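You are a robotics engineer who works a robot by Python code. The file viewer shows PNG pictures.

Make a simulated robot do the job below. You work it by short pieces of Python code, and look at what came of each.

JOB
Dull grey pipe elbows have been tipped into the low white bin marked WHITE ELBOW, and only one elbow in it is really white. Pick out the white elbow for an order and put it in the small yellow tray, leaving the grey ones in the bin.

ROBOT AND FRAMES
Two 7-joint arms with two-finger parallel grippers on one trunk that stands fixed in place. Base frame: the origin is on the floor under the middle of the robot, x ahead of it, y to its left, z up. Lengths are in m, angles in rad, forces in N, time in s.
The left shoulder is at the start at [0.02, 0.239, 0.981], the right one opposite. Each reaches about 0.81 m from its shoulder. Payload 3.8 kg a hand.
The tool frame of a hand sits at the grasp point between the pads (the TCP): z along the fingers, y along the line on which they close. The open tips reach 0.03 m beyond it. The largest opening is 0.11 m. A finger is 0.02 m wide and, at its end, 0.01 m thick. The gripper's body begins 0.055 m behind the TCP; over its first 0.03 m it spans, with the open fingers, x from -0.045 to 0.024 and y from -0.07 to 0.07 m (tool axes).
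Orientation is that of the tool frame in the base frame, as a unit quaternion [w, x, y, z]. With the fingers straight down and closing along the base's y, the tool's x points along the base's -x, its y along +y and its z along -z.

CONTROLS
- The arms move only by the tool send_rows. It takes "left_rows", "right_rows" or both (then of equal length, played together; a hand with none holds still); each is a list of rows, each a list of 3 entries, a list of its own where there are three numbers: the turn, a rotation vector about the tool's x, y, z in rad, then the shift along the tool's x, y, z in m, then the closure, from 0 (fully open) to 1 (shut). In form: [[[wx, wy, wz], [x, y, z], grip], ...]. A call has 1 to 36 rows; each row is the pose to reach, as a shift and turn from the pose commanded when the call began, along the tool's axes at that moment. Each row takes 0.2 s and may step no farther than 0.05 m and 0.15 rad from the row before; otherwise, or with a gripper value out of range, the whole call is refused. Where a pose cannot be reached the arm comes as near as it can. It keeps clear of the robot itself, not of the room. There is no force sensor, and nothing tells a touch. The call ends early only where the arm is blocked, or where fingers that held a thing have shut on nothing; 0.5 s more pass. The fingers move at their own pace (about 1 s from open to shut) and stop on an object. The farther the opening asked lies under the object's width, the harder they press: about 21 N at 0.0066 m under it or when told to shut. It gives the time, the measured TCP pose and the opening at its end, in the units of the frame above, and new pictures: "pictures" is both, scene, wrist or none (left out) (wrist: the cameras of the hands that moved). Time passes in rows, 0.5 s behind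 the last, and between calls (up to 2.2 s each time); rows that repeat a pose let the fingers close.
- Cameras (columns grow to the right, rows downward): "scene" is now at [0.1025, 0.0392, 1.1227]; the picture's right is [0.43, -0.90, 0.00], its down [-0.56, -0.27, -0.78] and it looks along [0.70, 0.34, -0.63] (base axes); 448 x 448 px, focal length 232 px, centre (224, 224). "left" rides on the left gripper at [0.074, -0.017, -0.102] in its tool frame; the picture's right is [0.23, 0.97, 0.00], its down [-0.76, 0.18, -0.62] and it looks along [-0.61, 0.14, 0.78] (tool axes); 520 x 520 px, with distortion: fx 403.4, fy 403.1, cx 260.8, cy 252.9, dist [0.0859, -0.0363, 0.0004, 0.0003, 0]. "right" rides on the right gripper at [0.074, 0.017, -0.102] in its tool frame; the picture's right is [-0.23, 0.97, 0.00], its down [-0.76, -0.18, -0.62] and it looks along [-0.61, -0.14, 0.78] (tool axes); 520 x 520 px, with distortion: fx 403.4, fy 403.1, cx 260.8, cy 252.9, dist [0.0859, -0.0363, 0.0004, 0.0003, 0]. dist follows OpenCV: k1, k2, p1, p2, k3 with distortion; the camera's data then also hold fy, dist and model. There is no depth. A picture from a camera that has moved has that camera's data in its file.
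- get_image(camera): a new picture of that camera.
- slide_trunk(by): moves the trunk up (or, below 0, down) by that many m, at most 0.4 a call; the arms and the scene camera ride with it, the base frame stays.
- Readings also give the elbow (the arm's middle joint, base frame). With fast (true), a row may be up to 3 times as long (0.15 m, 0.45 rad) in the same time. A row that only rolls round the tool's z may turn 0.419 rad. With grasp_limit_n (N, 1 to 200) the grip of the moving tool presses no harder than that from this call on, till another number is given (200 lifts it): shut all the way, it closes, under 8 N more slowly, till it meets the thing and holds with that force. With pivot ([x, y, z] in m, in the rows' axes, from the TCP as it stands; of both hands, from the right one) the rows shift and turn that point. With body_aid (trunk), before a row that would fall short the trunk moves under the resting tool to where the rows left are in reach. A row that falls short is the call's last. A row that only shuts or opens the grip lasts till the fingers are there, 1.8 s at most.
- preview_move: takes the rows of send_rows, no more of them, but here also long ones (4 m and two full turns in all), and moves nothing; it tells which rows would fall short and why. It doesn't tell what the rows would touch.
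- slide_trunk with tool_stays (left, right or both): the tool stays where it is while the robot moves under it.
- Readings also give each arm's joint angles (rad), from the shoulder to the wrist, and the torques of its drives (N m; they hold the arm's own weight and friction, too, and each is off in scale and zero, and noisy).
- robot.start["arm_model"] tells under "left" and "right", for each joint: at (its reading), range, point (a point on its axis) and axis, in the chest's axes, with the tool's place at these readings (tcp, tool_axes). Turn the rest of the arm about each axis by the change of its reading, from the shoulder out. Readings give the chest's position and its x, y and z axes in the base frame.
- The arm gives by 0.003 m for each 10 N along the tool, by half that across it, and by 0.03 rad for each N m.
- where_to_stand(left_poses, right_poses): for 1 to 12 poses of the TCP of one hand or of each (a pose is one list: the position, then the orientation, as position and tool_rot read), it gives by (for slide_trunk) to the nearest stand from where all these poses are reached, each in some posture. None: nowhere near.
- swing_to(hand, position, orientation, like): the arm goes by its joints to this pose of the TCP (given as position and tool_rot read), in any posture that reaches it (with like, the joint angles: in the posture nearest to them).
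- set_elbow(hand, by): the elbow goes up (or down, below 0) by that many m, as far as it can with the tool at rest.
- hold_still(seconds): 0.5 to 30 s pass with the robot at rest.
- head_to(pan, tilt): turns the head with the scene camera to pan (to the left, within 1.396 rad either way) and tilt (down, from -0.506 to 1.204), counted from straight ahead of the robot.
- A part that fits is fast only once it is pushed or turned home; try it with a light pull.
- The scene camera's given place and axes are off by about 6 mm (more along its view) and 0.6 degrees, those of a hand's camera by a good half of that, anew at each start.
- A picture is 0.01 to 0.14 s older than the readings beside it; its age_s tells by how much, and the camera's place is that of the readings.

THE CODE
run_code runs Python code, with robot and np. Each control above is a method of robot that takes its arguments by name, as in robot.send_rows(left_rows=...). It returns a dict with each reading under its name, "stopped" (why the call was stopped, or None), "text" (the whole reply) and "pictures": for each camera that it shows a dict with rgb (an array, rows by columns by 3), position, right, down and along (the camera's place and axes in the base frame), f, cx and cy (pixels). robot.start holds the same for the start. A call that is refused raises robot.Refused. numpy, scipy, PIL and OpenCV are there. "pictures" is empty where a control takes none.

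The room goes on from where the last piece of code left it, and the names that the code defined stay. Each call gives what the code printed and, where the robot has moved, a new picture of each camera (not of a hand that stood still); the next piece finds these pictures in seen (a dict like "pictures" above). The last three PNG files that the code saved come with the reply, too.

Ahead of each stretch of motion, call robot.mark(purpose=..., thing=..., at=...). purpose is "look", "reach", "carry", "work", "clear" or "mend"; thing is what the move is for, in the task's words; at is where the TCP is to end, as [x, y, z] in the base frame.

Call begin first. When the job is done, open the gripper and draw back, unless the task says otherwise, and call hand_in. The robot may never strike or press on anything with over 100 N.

Request:
begin()

```text
The code runs in /workdir/runs/start0.
time_s: 0.0
left_position: [0.3514, 0.3052, 0.9158]
left_tool_rot: [0.0, -0.001, 1.0, -0.001]
left_finger_gap: 0.11
left_joint angles: [-0.417, 2.187, 0.578, 2.1, 2.096, -1.361, 0.777]
left_joint torques: [9.22, 6.99, 5.28, -2.86, 0.02, -0.07, 0.06]
left_elbow: [0.1241, 0.4934, 1.1518]
right_position: [0.4199, 0.0341, 0.8058]
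right_tool_rot: [0.0, -0.001, 1.0, 0.001]
right_finger_gap: 0.1102
right_joint angles: [1.457, 0.126, -1.384, 1.548, -1.689, 1.738, -1.74]
right_joint torques: [16.26, -0.07, 7.84, 1.8, 0.08, 0.08, 0.11]
right_elbow: [0.3408, -0.2495, 0.9493]
trunk travel left (down, up): [-0.078, 0.492]
chest position: [-0.0001, -0.0012, 0.9812]
chest axes: [[1.0, 0.0, 0.0], [0.0, 1.0, 0.0], [0.0, 0.0, 1.0]]
head pan, tilt: [0.449, 0.675]
at 0 s; pictures: scene, right, left
```

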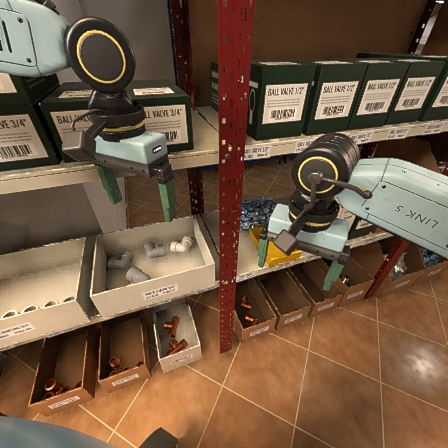

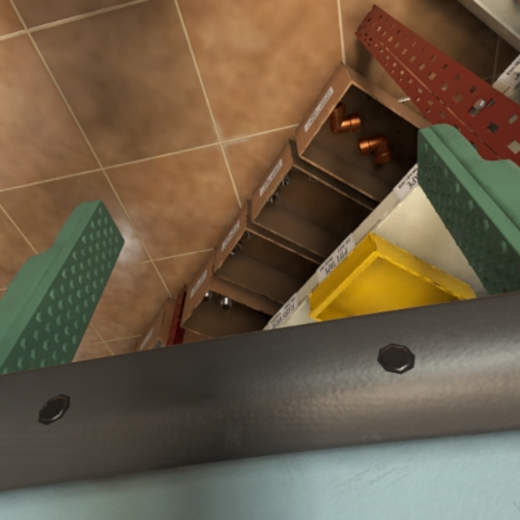

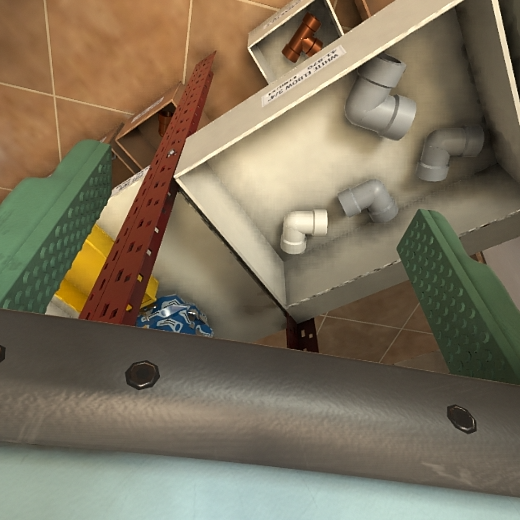

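```python
import numpy as np, cv2
from PIL import Image
S=robot.start
print(S.keys())
print(S['text'])
for k,p in S['pictures'].items():
    print(k,{a:b for a,b in p.items() if a!='rgb'})
    Image.fromarray(p['rgb']).resize((p['rgb'].shape[1]*3,p['rgb'].shape[0]*3),Image.BICUBIC).save(f'{k}0.png')
print(S['arm_model'])
```

```text
dict_keys(['stopped', 'text', 'time_s', 'left_position', 'left_tool_rot', 'left_finger_gap', 'left_joint angles', 'left_joint torques', 'left_elbow', 'right_position', 'right_tool_rot', 'right_finger_gap', 'right_joint angles', 'right_joint torques', 'right_elbow', 'trunk travel left (down, up)', 'chest position', 'chest axes', 'head pan, tilt', 'pictures', 'arm_model'])
time_s: 0.0
left_position: [0.3514, 0.3052, 0.9158]
left_tool_rot: [0.0, -0.001, 1.0, -0.001]
left_finger_gap: 0.11
left_joint angles: [-0.417, 2.187, 0.578, 2.1, 2.096, -1.361, 0.777]
left_joint torques: [9.22, 6.99, 5.28, -2.86, 0.02, -0.07, 0.06]
left_elbow: [0.1241, 0.4934, 1.1518]
right_position: [0.4199, 0.0341, 0.8058]
right_tool_rot: [0.0, -0.001, 1.0, 0.001]
right_finger_gap: 0.1102
right_joint angles: [1.457, 0.126, -1.384, 1.548, -1.689, 1.738, -1.74]
right_joint torques: [16.26, -0.07, 7.84, 1.8, 0.08, 0.08, 0.11]
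right_elbow: [0.3408, -0.2495, 0.9493]
trunk travel left (down, up): [-0.078, 0.492]
chest position: [-0.0001, -0.0012, 0.9812]
chest axes: [[1.0, 0.0, 0.0], [0.0, 1.0, 0.0], [0.0, 0.0, 1.0]]
head pan, tilt: [0.449, 0.675]
scene {'position': array([0.1025, 0.0392, 1.1227]), 'right': array([ 0.4342, -0.9008,  0.    ]), 'down': array([-0.5634, -0.2716, -0.7803]), 'along': array([ 0.7029,  0.3388, -0.6254]), 'f': 232.1, 'cx': 224.0, 'cy': 224.0, 'age_s': 0.035}
right {'position': array([0.3467, 0.0515, 0.9076]), 'right': array([ 2.269e-01,  9.739e-01, -2.000e-04]), 'down': array([ 0.7624, -0.1775,  0.6223]), 'along': array([ 0.606 , -0.1413, -0.7829]), 'f': 403.4, 'cx': 260.8, 'cy': 252.9, 'fy': 403.1, 'dist': array([ 0.0859, -0.0363,  0.0004,  0.0003,  0.    ]), 'model': 'radial', 'age_s': 0.03}
left {'position': array([0.2778, 0.2868, 1.0193]), 'right': array([-0.2287,  0.9735,  0.0018]), 'down': array([0.7611, 0.1777, 0.6239]), 'along': array([ 0.607 ,  0.144 , -0.7814]), 'f': 403.4, 'cx': 260.8, 'cy': 252.9, 'fy': 403.1, 'dist': array([ 0.0859, -0.0363,  0.0004,  0.0003,  0.    ]), 'model': 'radial', 'age_s': 0.045}
{'left': {'at': [-0.41713, 2.18672, 0.57788, 2.10033, 2.09544, -1.36118, 0.7765], 'range': [[-1.15192, 2.96706], [-0.40143, 2.56563], [-2.56563, 2.56563], [0.03491, 2.51327], [-2.86234, 2.86234], [-2.00713, 2.00713], [-3.00197, 3.00197]], 'point': [[0.02, 0.1698, 0.0], [0.02, 0.2388, 0.0], [0.0426, 0.3178, 0.0511], [0.1235, 0.4926, 0.1723], [0.2101, 0.4436, 0.167], [0.3515, 0.305, 0.1249], [0.3515, 0.305, 0.0699]], 'axis': [[0.0, -1.0, 0.0], [0.9142, 0.0, -0.4052], [-0.2341, -0.8163, -0.5282], [0.2223, 0.4839, -0.8464], [-0.6986, 0.6846, 0.2079], [-0.7, -0.7142, -0.0004], [-0.0005, -0.0001, 1.0]], 'slides': [False, False, False, False, False, False, False],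 'tcp': [0.3516, 0.305, -0.0651], 'tool_axes': [[-1.0, -0.0012, -0.0005], [-0.0012, 1.0, 0.0001], [0.0005, 0.0001, -1.0]]}, 'right': {'at': [1.45735, 0.12549, -1.38492, 1.54828, -1.68878, 1.7387, -1.73922], 'range': [[-1.15192, 2.96706], [-0.40143, 2.56563], [-2.56563, 2.56563], [0.03491, 2.51327], [-2.86234, 2.86234], [-2.00713, 2.00713], [-3.00197, 3.00197]], 'point': [[0.02, -0.1698, 0.0], [0.02, -0.2388, 0.0], [0.1153, -0.2509, -0.0109], [0.342, -0.2503, -0.0312], [0.3868, -0.1621, -0.0187], [0.4203, 0.0346, 0.0151], [0.4203, 0.0346, -0.0399]], 'axis': [[0.0, -1.0, 0.0], [-0.1132, 0.0, -0.9936], [0.9858, -0.1252, -0.1123], [0.0882, -0.1834, 0.9791], [0.1653, 0.972, 0.1672], [-0.9858, 0.1677, 0.0], [0.0, 0.0, -1.0]], 'slides': [False, False, False, False, False, False, False], 'tcp': [0.4203, 0.0346, -0.1749], 'tool_axes': [[-1.0, 0.0, 0.0], [0.0, 1.0, 0.0], [0.0, 0.0, -1.0]]}}
at 0 s; pictures: scene0.png, right0.png, left0.png
```

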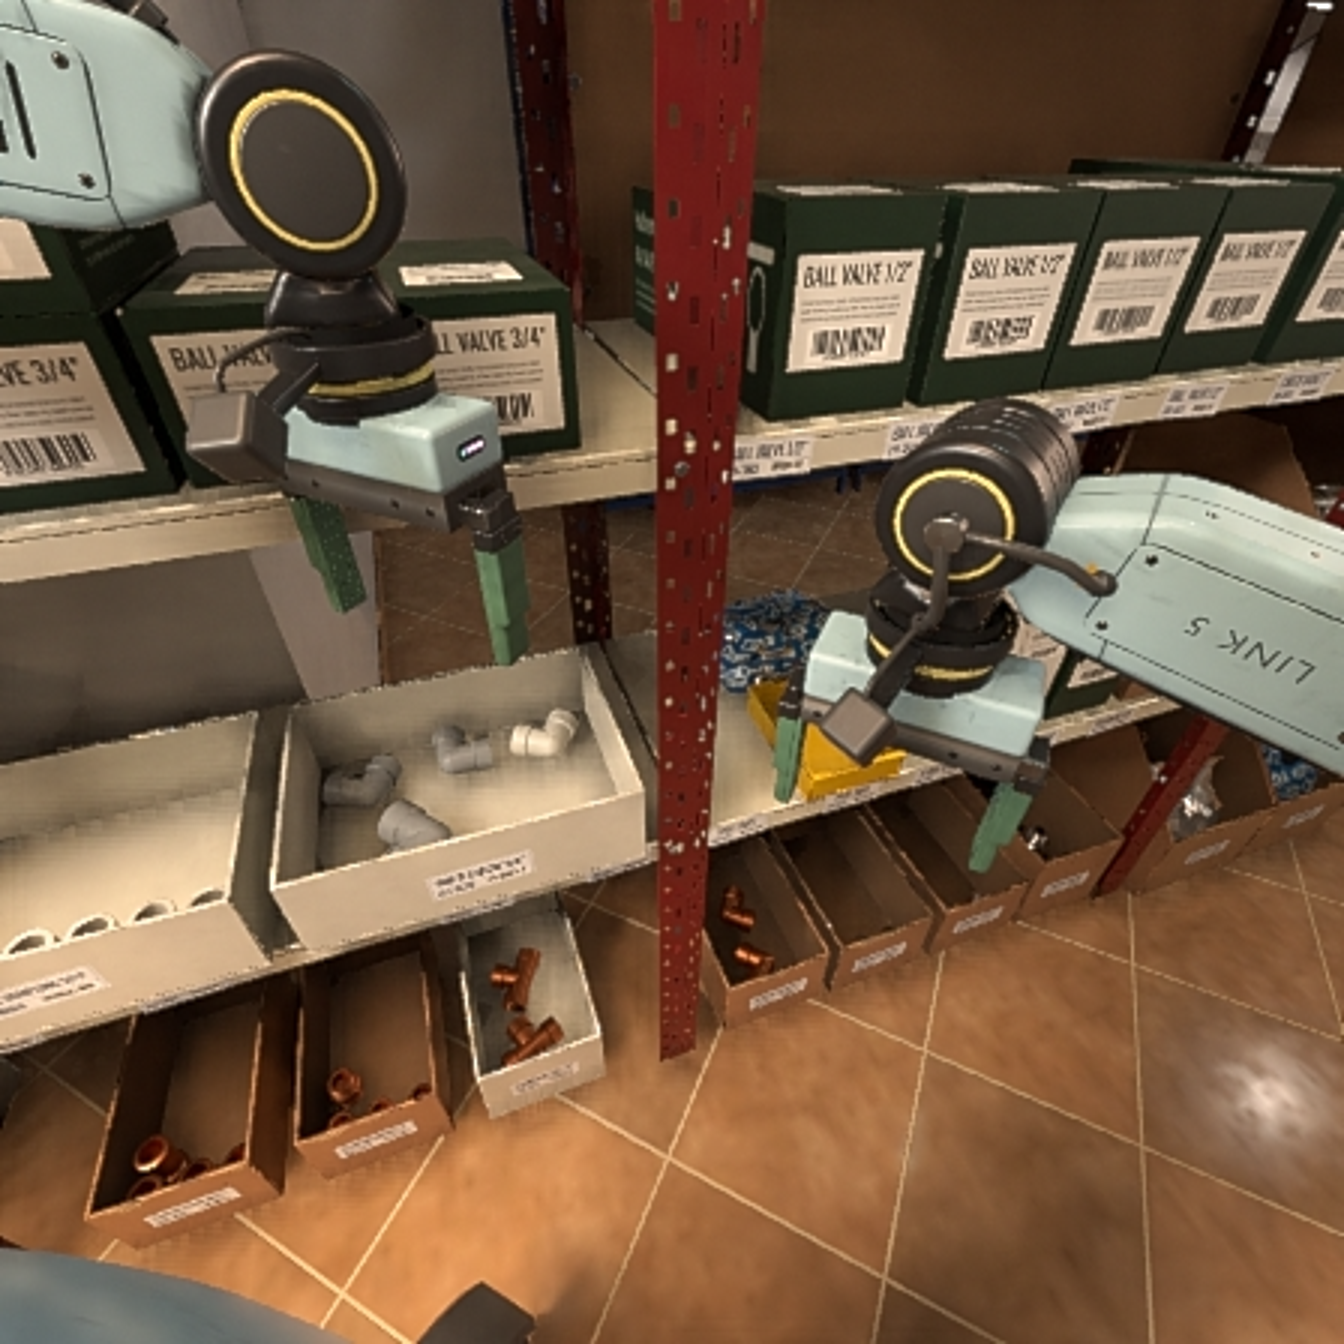

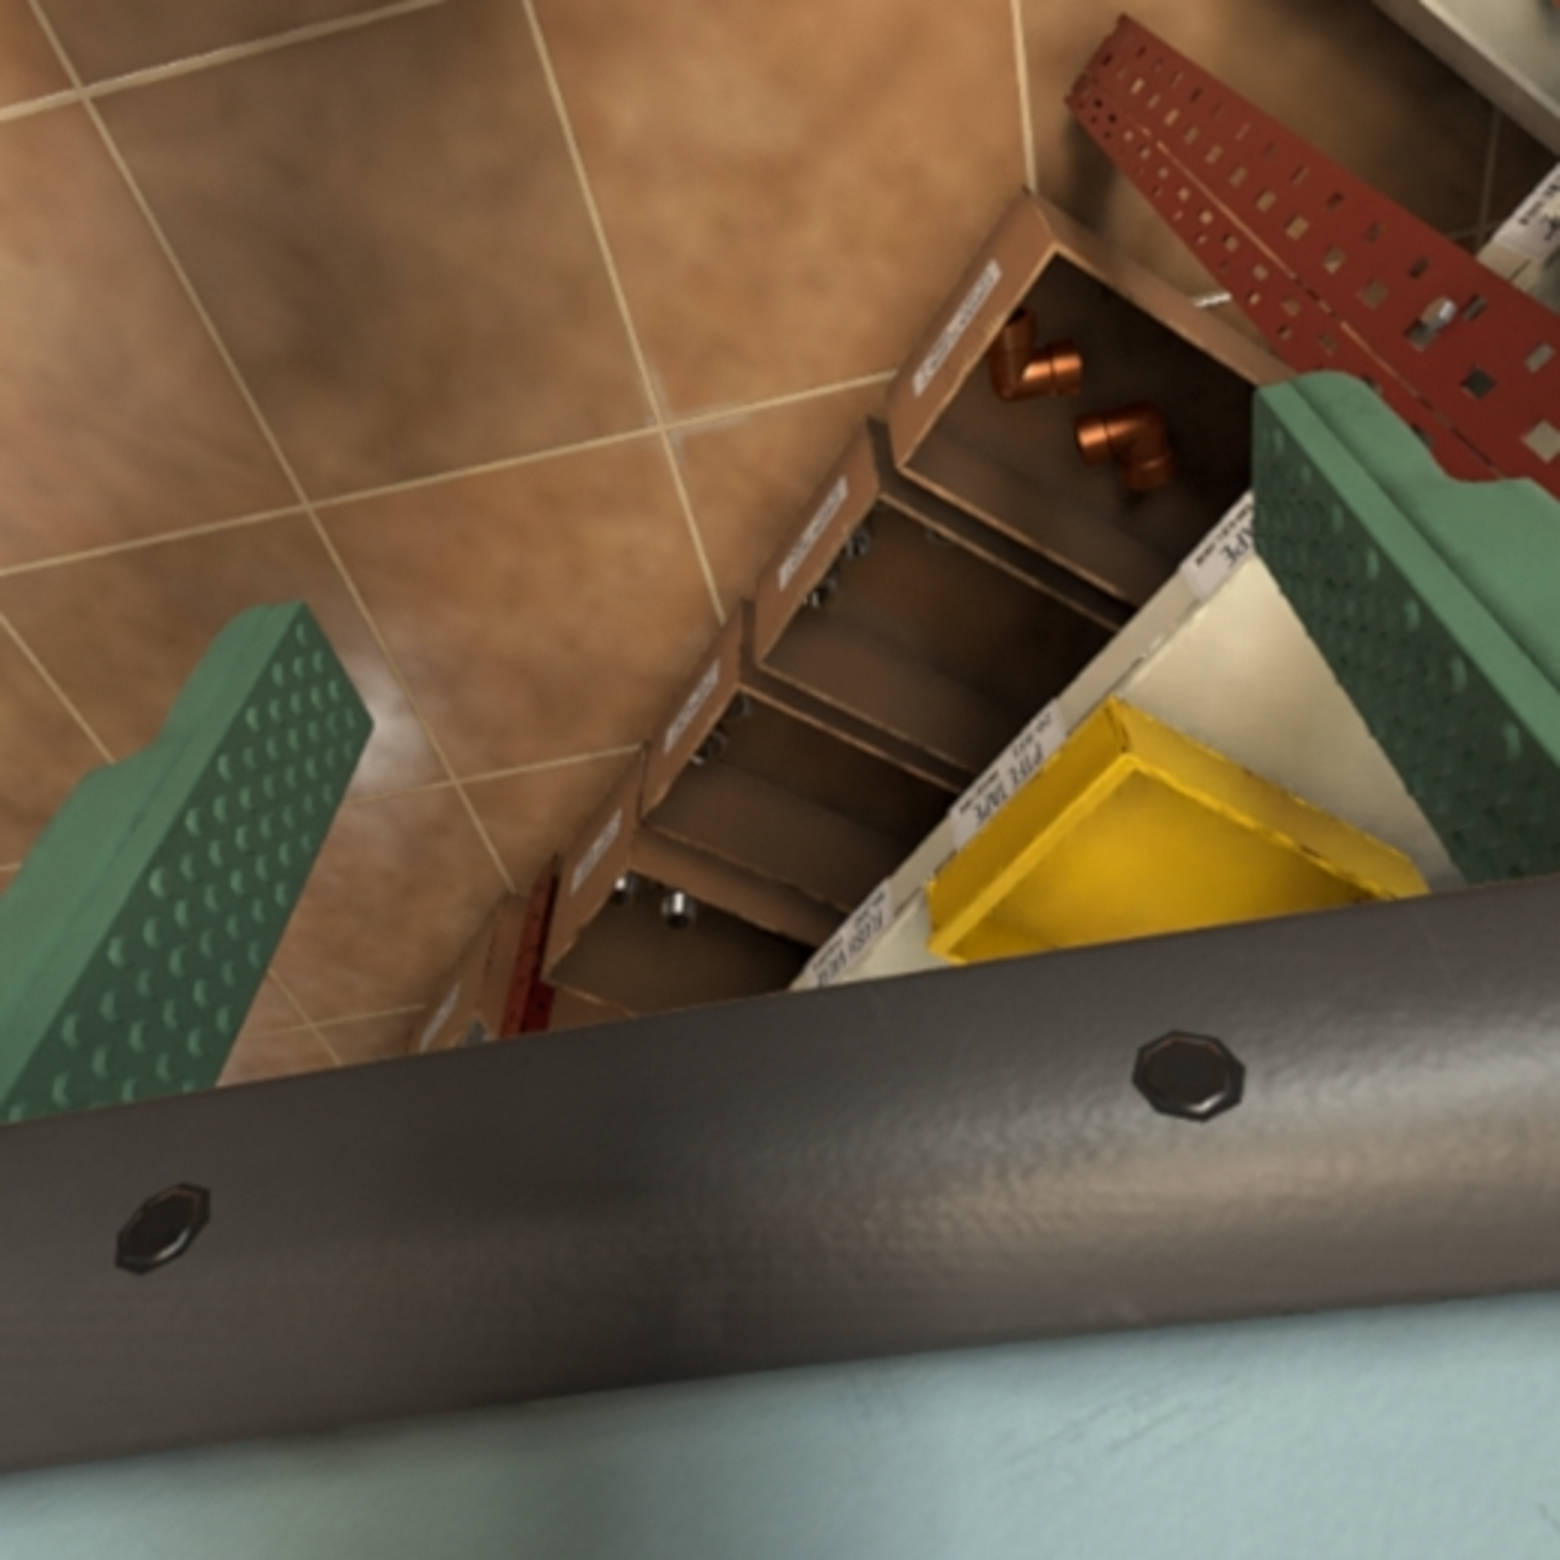

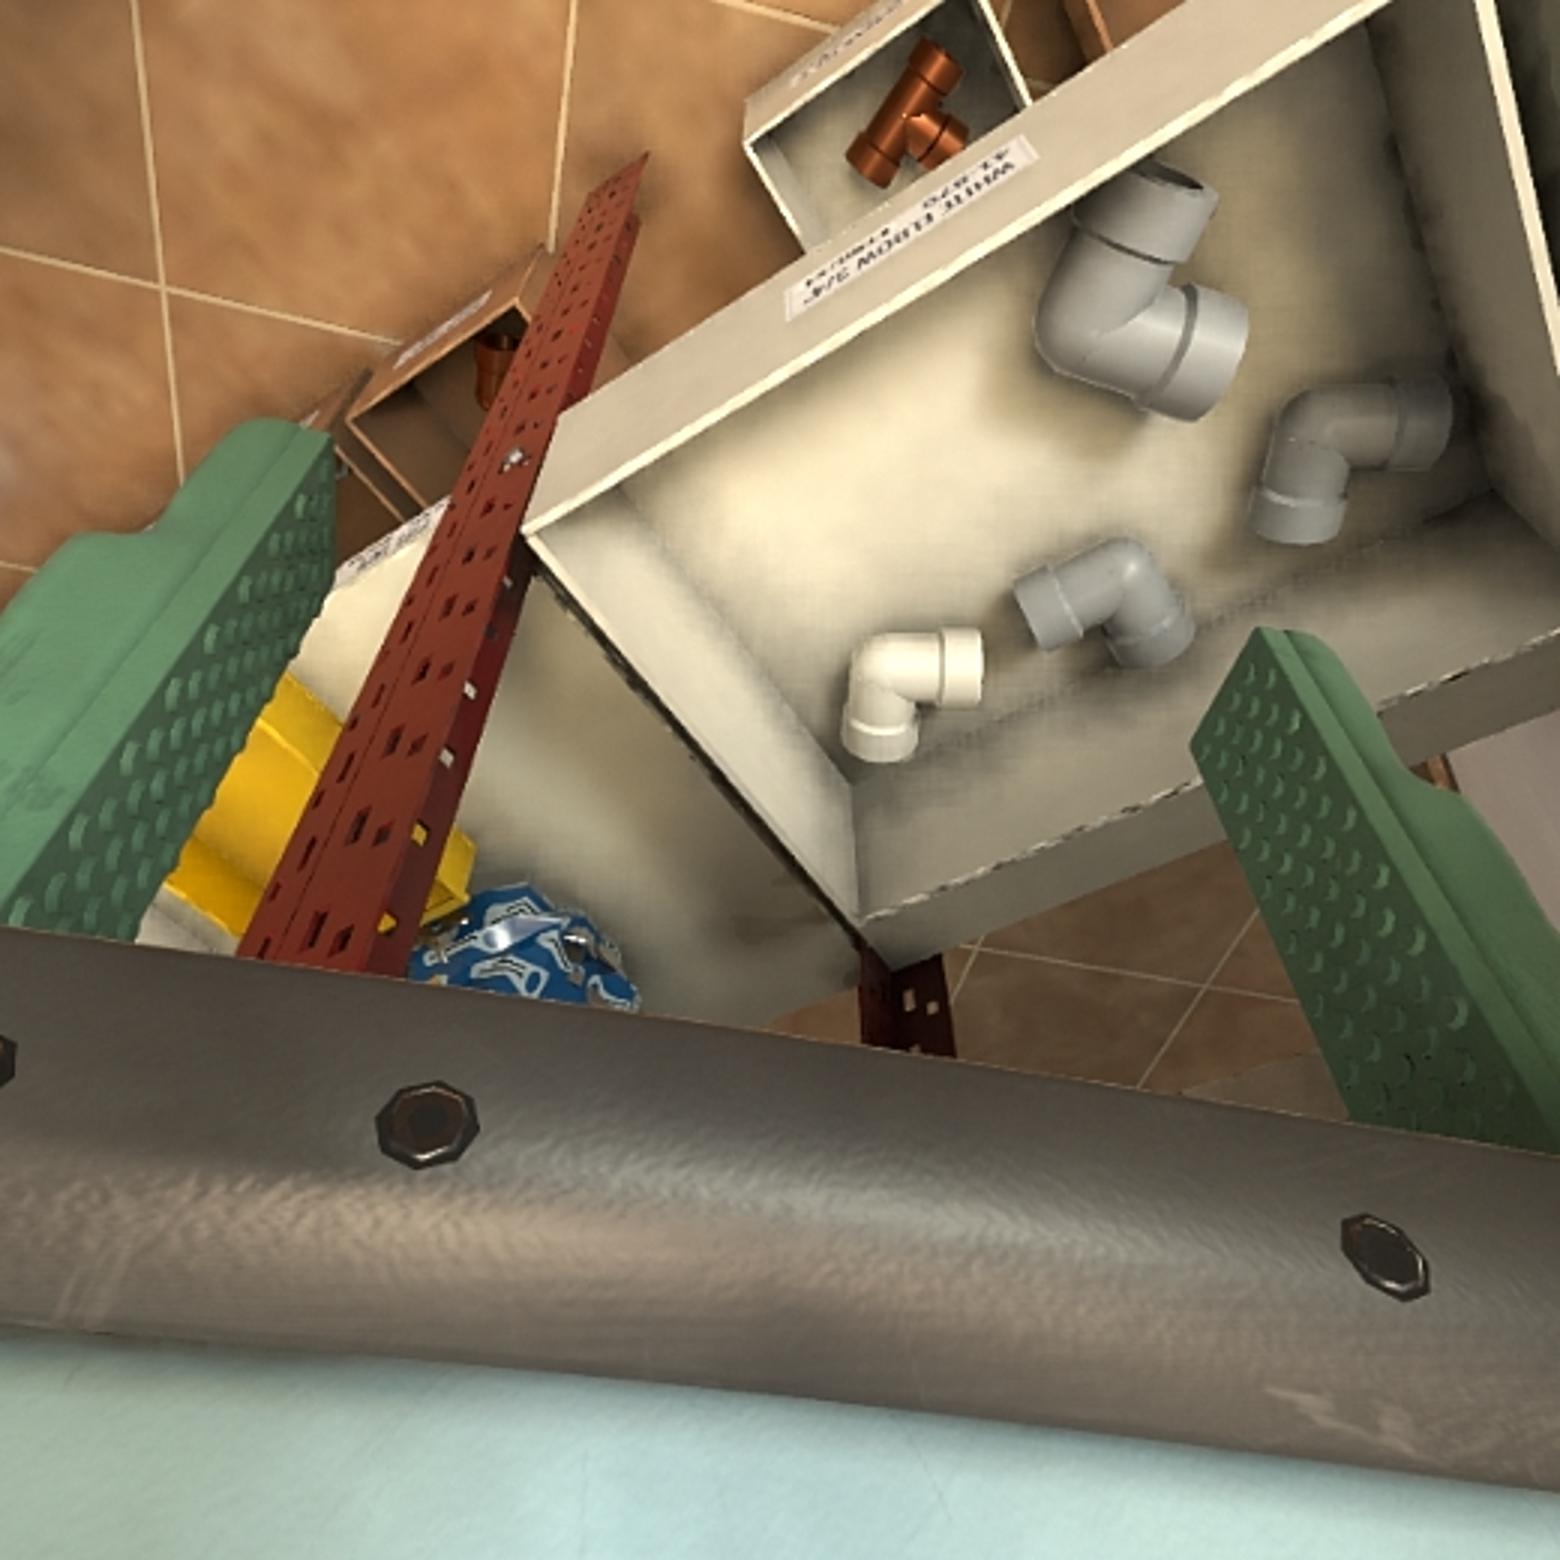

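```python
from scipy.spatial.transform import Rotation as Rot
np.set_printoptions(precision=4,suppress=True)
P0=S['pictures']
def ray(p,u,v):
    if 'dist' in p:
        K=np.array([[p['f'],0,p['cx']],[0,p['fy'],p['cy']],[0,0,1]])
        x,y=cv2.undistortPoints(np.array([[[u,v]]],float),K,np.array(p['dist']))[0,0]
    else:
        x,y=(u-p['cx'])/p['f'],(v-p['cy'])/p['f']
    d=np.array(p['along'])+x*np.array(p['right'])+y*np.array(p['down'])
    return np.array(p['position']),d/np.linalg.norm(d)
def proj(p,X):
    X=np.atleast_2d(X)-p['position']
    c=np.stack([X@p['right'],X@p['down'],X@p['along']],1)
    if 'dist' in p:
        K=np.array([[p['f'],0,p['cx']],[0,p['fy'],p['cy']],[0,0,1]])
        return cv2.projectPoints(c,np.zeros(3),np.zeros(3),K,np.array(p['dist']))[0][:,0]
    return np.stack([p['cx']+p['f']*c[:,0]/c[:,2],p['cy']+p['f']*c[:,1]/c[:,2]],1)
def tri(*obs):
    A=np.zeros((3,3));b=np.zeros(3);rs=[]
    for p,u,v in obs:
        o,d=ray(p,u,v);M=np.eye(3)-np.outer(d,d);A+=M;b+=M@o;rs.append((o,M))
    X=np.linalg.solve(A,b)
    return X,[round(float(np.linalg.norm(M@(X-o))),4) for o,M in rs]
def onz(p,u,v,z):
    o,d=ray(p,u,v);return o+d*(z-o[2])/d[2]
sc,L,R=P0['scene'],P0['left'],P0['right']
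def t3(name,*obs):
    X,e=tri(*[(p,u/3,v/3) for p,u,v in obs]);print(name,X,e);return X
t3('bin FR top',(sc,641,787),(L,527,530))
t3('bin BR top',(sc,582,646),(L,864,922))
t3('bin FR bot',(sc,645,855),(L,560,413))
t3('bin BR in bottom',(sc,581,712),(L,852,783))
t3('label R top',(sc,530,850),(L,788,320))
t3('label L bot',(sc,434,902),(L,1022,137))
t3('white bend',(sc,553,742),(L,880,665))
t3('white endA',(sc,515,740),(L,978,665))
t3('white endB',(sc,565,718),(L,880,745))
t3('grey2 bend',(sc,450,757),(L,1125,570))
t3('tray FL top',(sc,806,772),(R,1131,757),(L,258,716))
t3('tray FL bot',(sc,808,801),(R,1113,700),(L,289,673))
t3('post foot',(sc,661,1060),(R,1123,14),(L,648,152))
def crop(p,box,s,name):
    im=Image.fromarray(p['rgb']).crop(box);im.resize((im.width*s,im.height*s),Image.BICUBIC).save(name)
crop(sc,(80,190,240,330),9,'a.png')
crop(sc,(210,160,370,300),9,'b.png')
crop(L,(240,150,420,330),8,'c.png')
```

```text
bin FR top [0.4841 0.2502 0.645 ] [0.0063, 0.0063]
bin BR top [0.6408 0.411  0.6482] [0.0047, 0.0047]
bin FR bot [0.485  0.2482 0.5444] [0.0072, 0.0072]
bin BR in bottom [0.6275 0.4086 0.563 ] [0.0096, 0.0096]
label R top [0.4102 0.3256 0.5968] [0.0078, 0.0078]
label L bot [0.3474 0.3947 0.5524] [0.0082, 0.0082]
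white bend [0.5531 0.3995 0.5773] [0.0062, 0.0062]
white endA [0.5451 0.4441 0.5706] [0.0086, 0.0086]
white endB [0.5983 0.4129 0.5723] [0.007, 0.007]
grey2 bend [0.4849 0.4858 0.5773] [0.0072, 0.0072]
tray FL top [0.6632 0.1266 0.5452] [0.0135, 0.012, 0.0112]
tray FL bot [0.6743 0.1249 0.4917] [0.0115, 0.0068, 0.0128]
post foot [ 0.5151  0.243  -0.0081] [0.0124, 0.0084, 0.0061]
at 0 s; pictures: a.png, b.png, c.png
```

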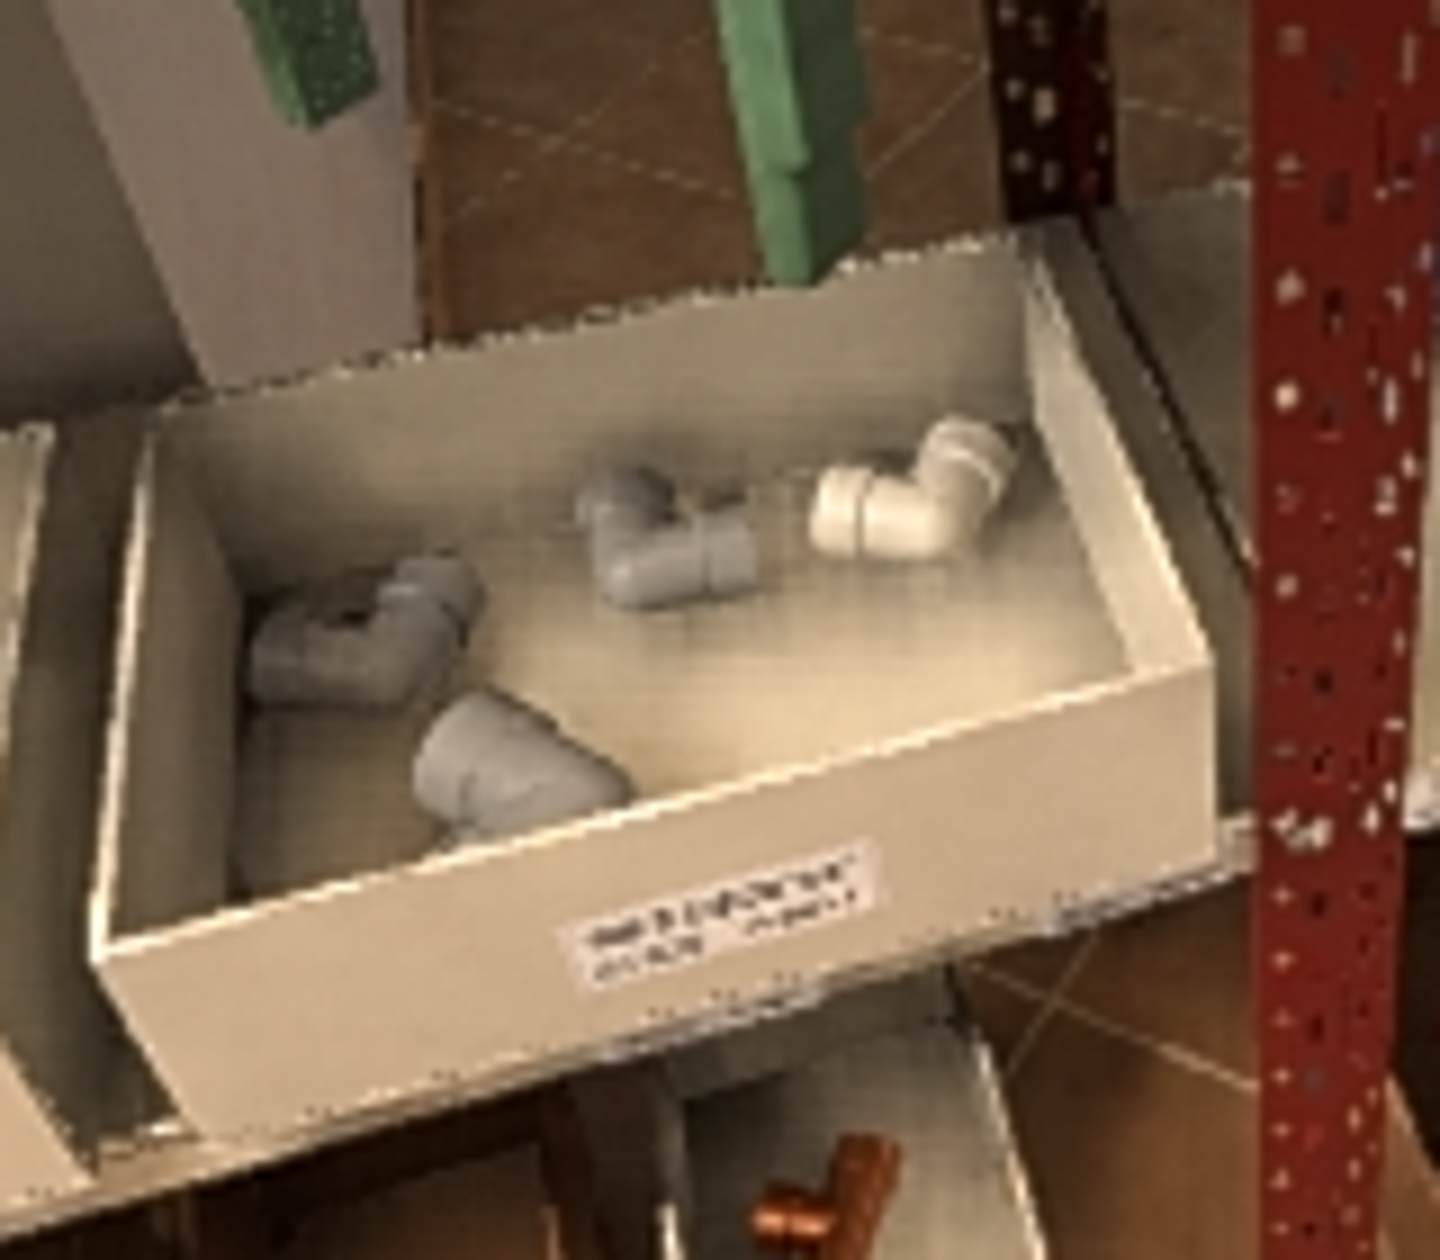

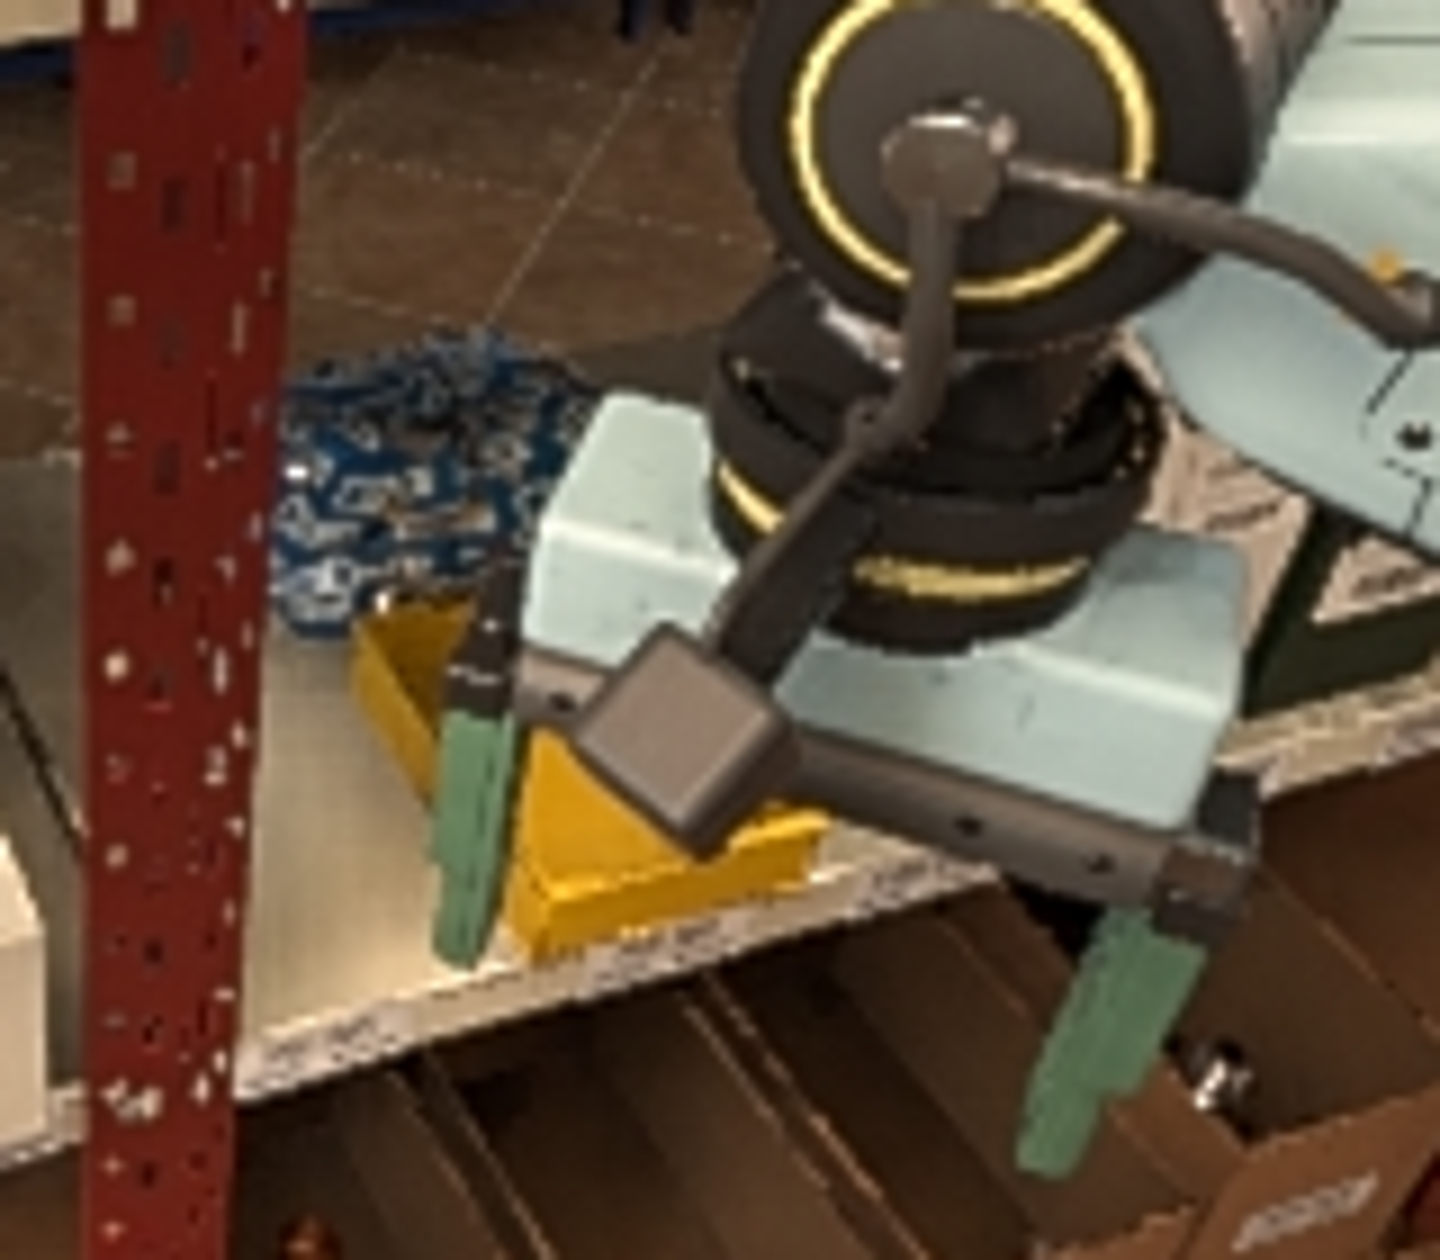

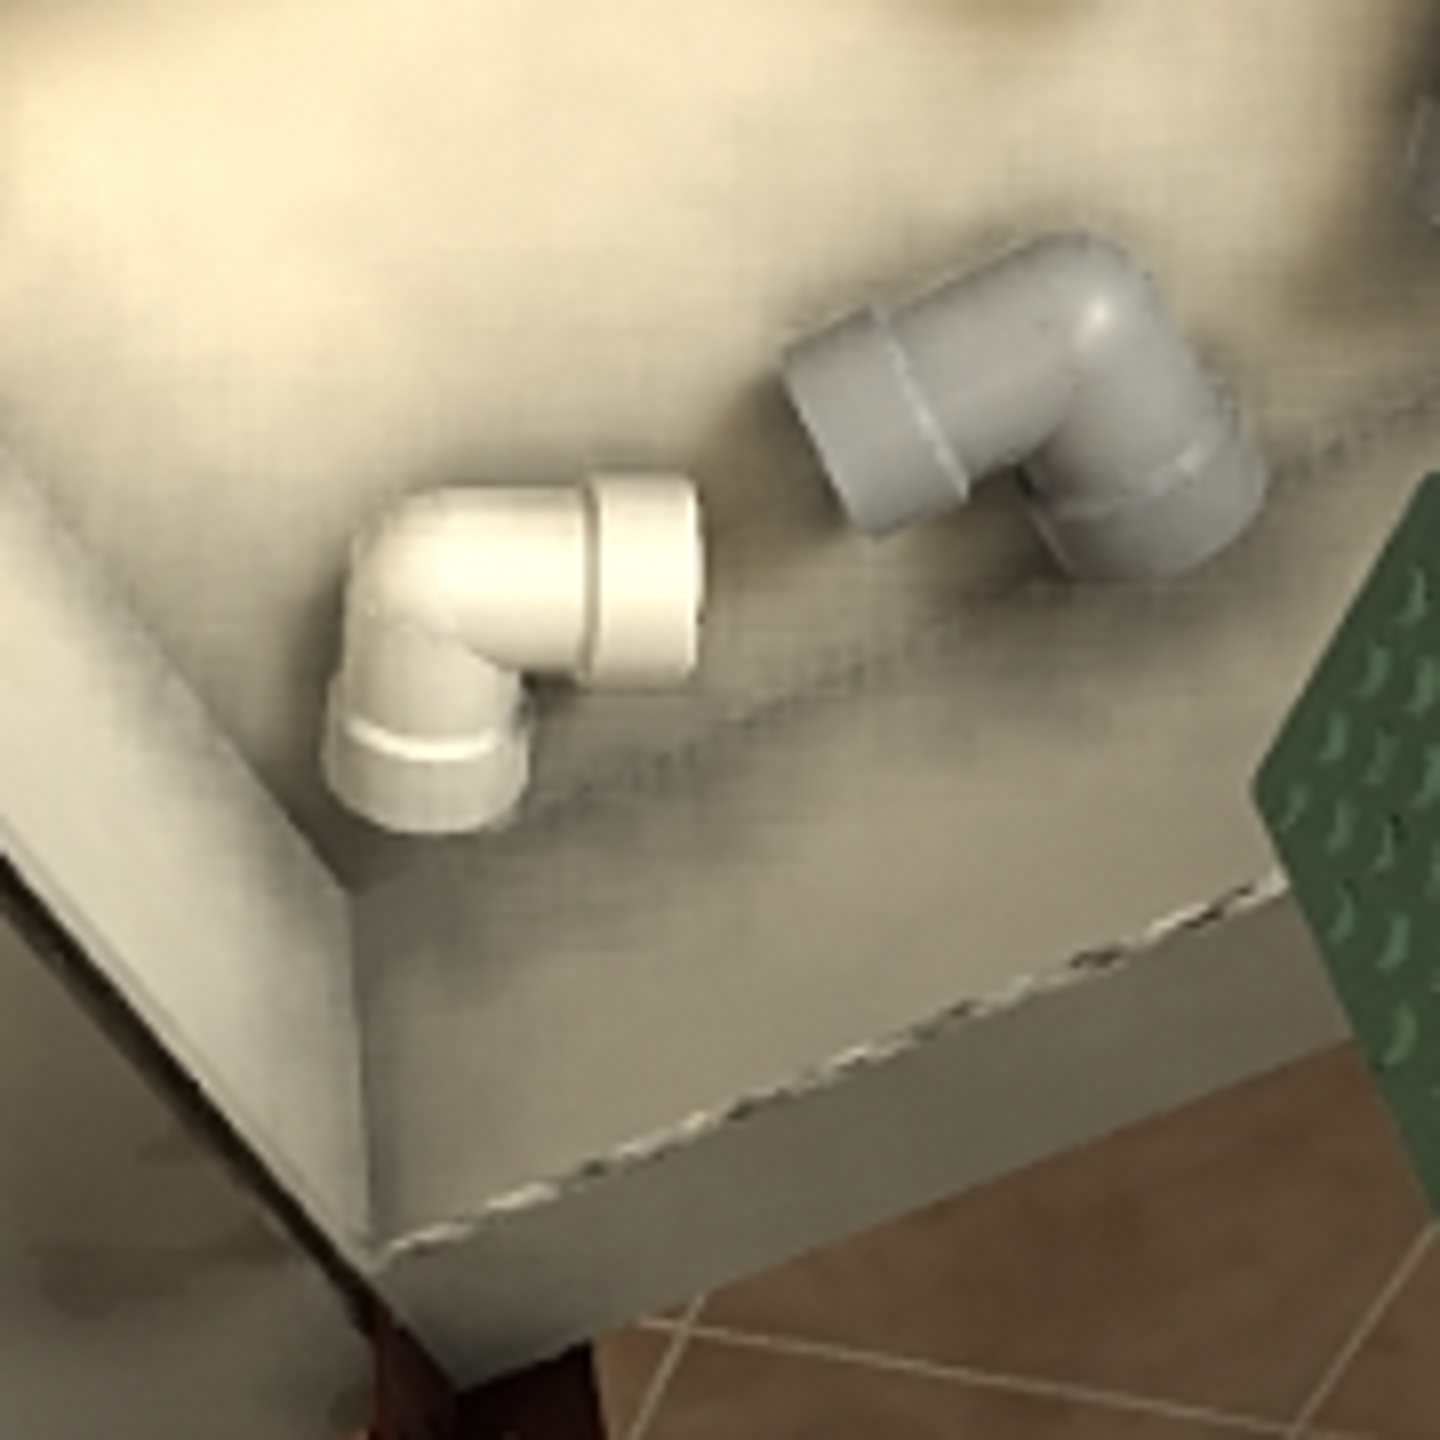

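```python
for n,p,pts in [('sc',sc,[(668,1157),(925,1047),(1141,1145),(885,1277),(343,1293)]),('R',R,[(82,94),(662,428),(309,506),(457,783),(313,1025)]),('L',L,[(163,288),(978,946)])]:
    for u,v in pts: print(n,(u,v),onz(p,u/3,v/3,0))
def qR(q): return Rot.from_quat([q[1],q[2],q[3],q[0]]).as_matrix()
def tips(pos,q,gap):
    Rm=qR(q);out=[]
    for sy in(-1,1):
        for sx in(-1,1):
            for t in (0,0.01):
                out.append(np.array(pos)+Rm@np.array([sx*0.01,sy*(gap/2+t),0.03]))
    return np.array(out)
TL=tips(S['left_position'],S['left_tool_rot'],0.11);TR=tips(S['right_position'],S['right_tool_rot'],0.11)
def overlay(p,pts,box,s,name,lines=()):
    im=Image.fromarray(p['rgb']).crop(box);im=np.array(im.resize((im.width*s,im.height*s),Image.BICUBIC))
    for u,v in (proj(p,pts) if len(pts) else []):
        cv2.circle(im,(int((u-box[0])*s),int((v-box[1])*s)),3,(255,0,255),-1)
    for a,b in lines:
        q=proj(p,np.linspace(a,b,20));q=((q-np.array(box[:2]))*s).astype(np.int32)
        cv2.polylines(im,[q],False,(0,255,255),1)
    Image.fromarray(im).save(name)
overlay(sc,np.vstack([TL,TR]),(90,150,360,310),6,'a.png')
overlay(L,TL,(0,0,520,520),3,'b.png')
overlay(R,TR,(0,0,520,520),3,'c.png')
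```

```text
sc (668, 1157) [0.3983 0.1879 0.    ]
sc (925, 1047) [ 0.7008 -0.1055  0.    ]
sc (1141, 1145) [ 0.6978 -0.4004  0.    ]
sc (885, 1277) [ 0.4007 -0.1096 -0.    ]
sc (343, 1293) [0.0985 0.4829 0.    ]
R (82, 94) [ 0.4081 -0.4303  0.    ]
R (662, 428) [ 0.7056 -0.129   0.    ]
R (309, 506) [ 0.7068 -0.4269  0.    ]
R (457, 783) [ 1.007  -0.4258  0.    ]
R (313, 1025) [ 1.3058 -0.7217  0.    ]
L (163, 288) [ 0.7105 -0.1218  0.    ]
L (978, 946) [1.301 0.775 0.   ]
at 0 s; pictures: a.png, b.png, c.png
```

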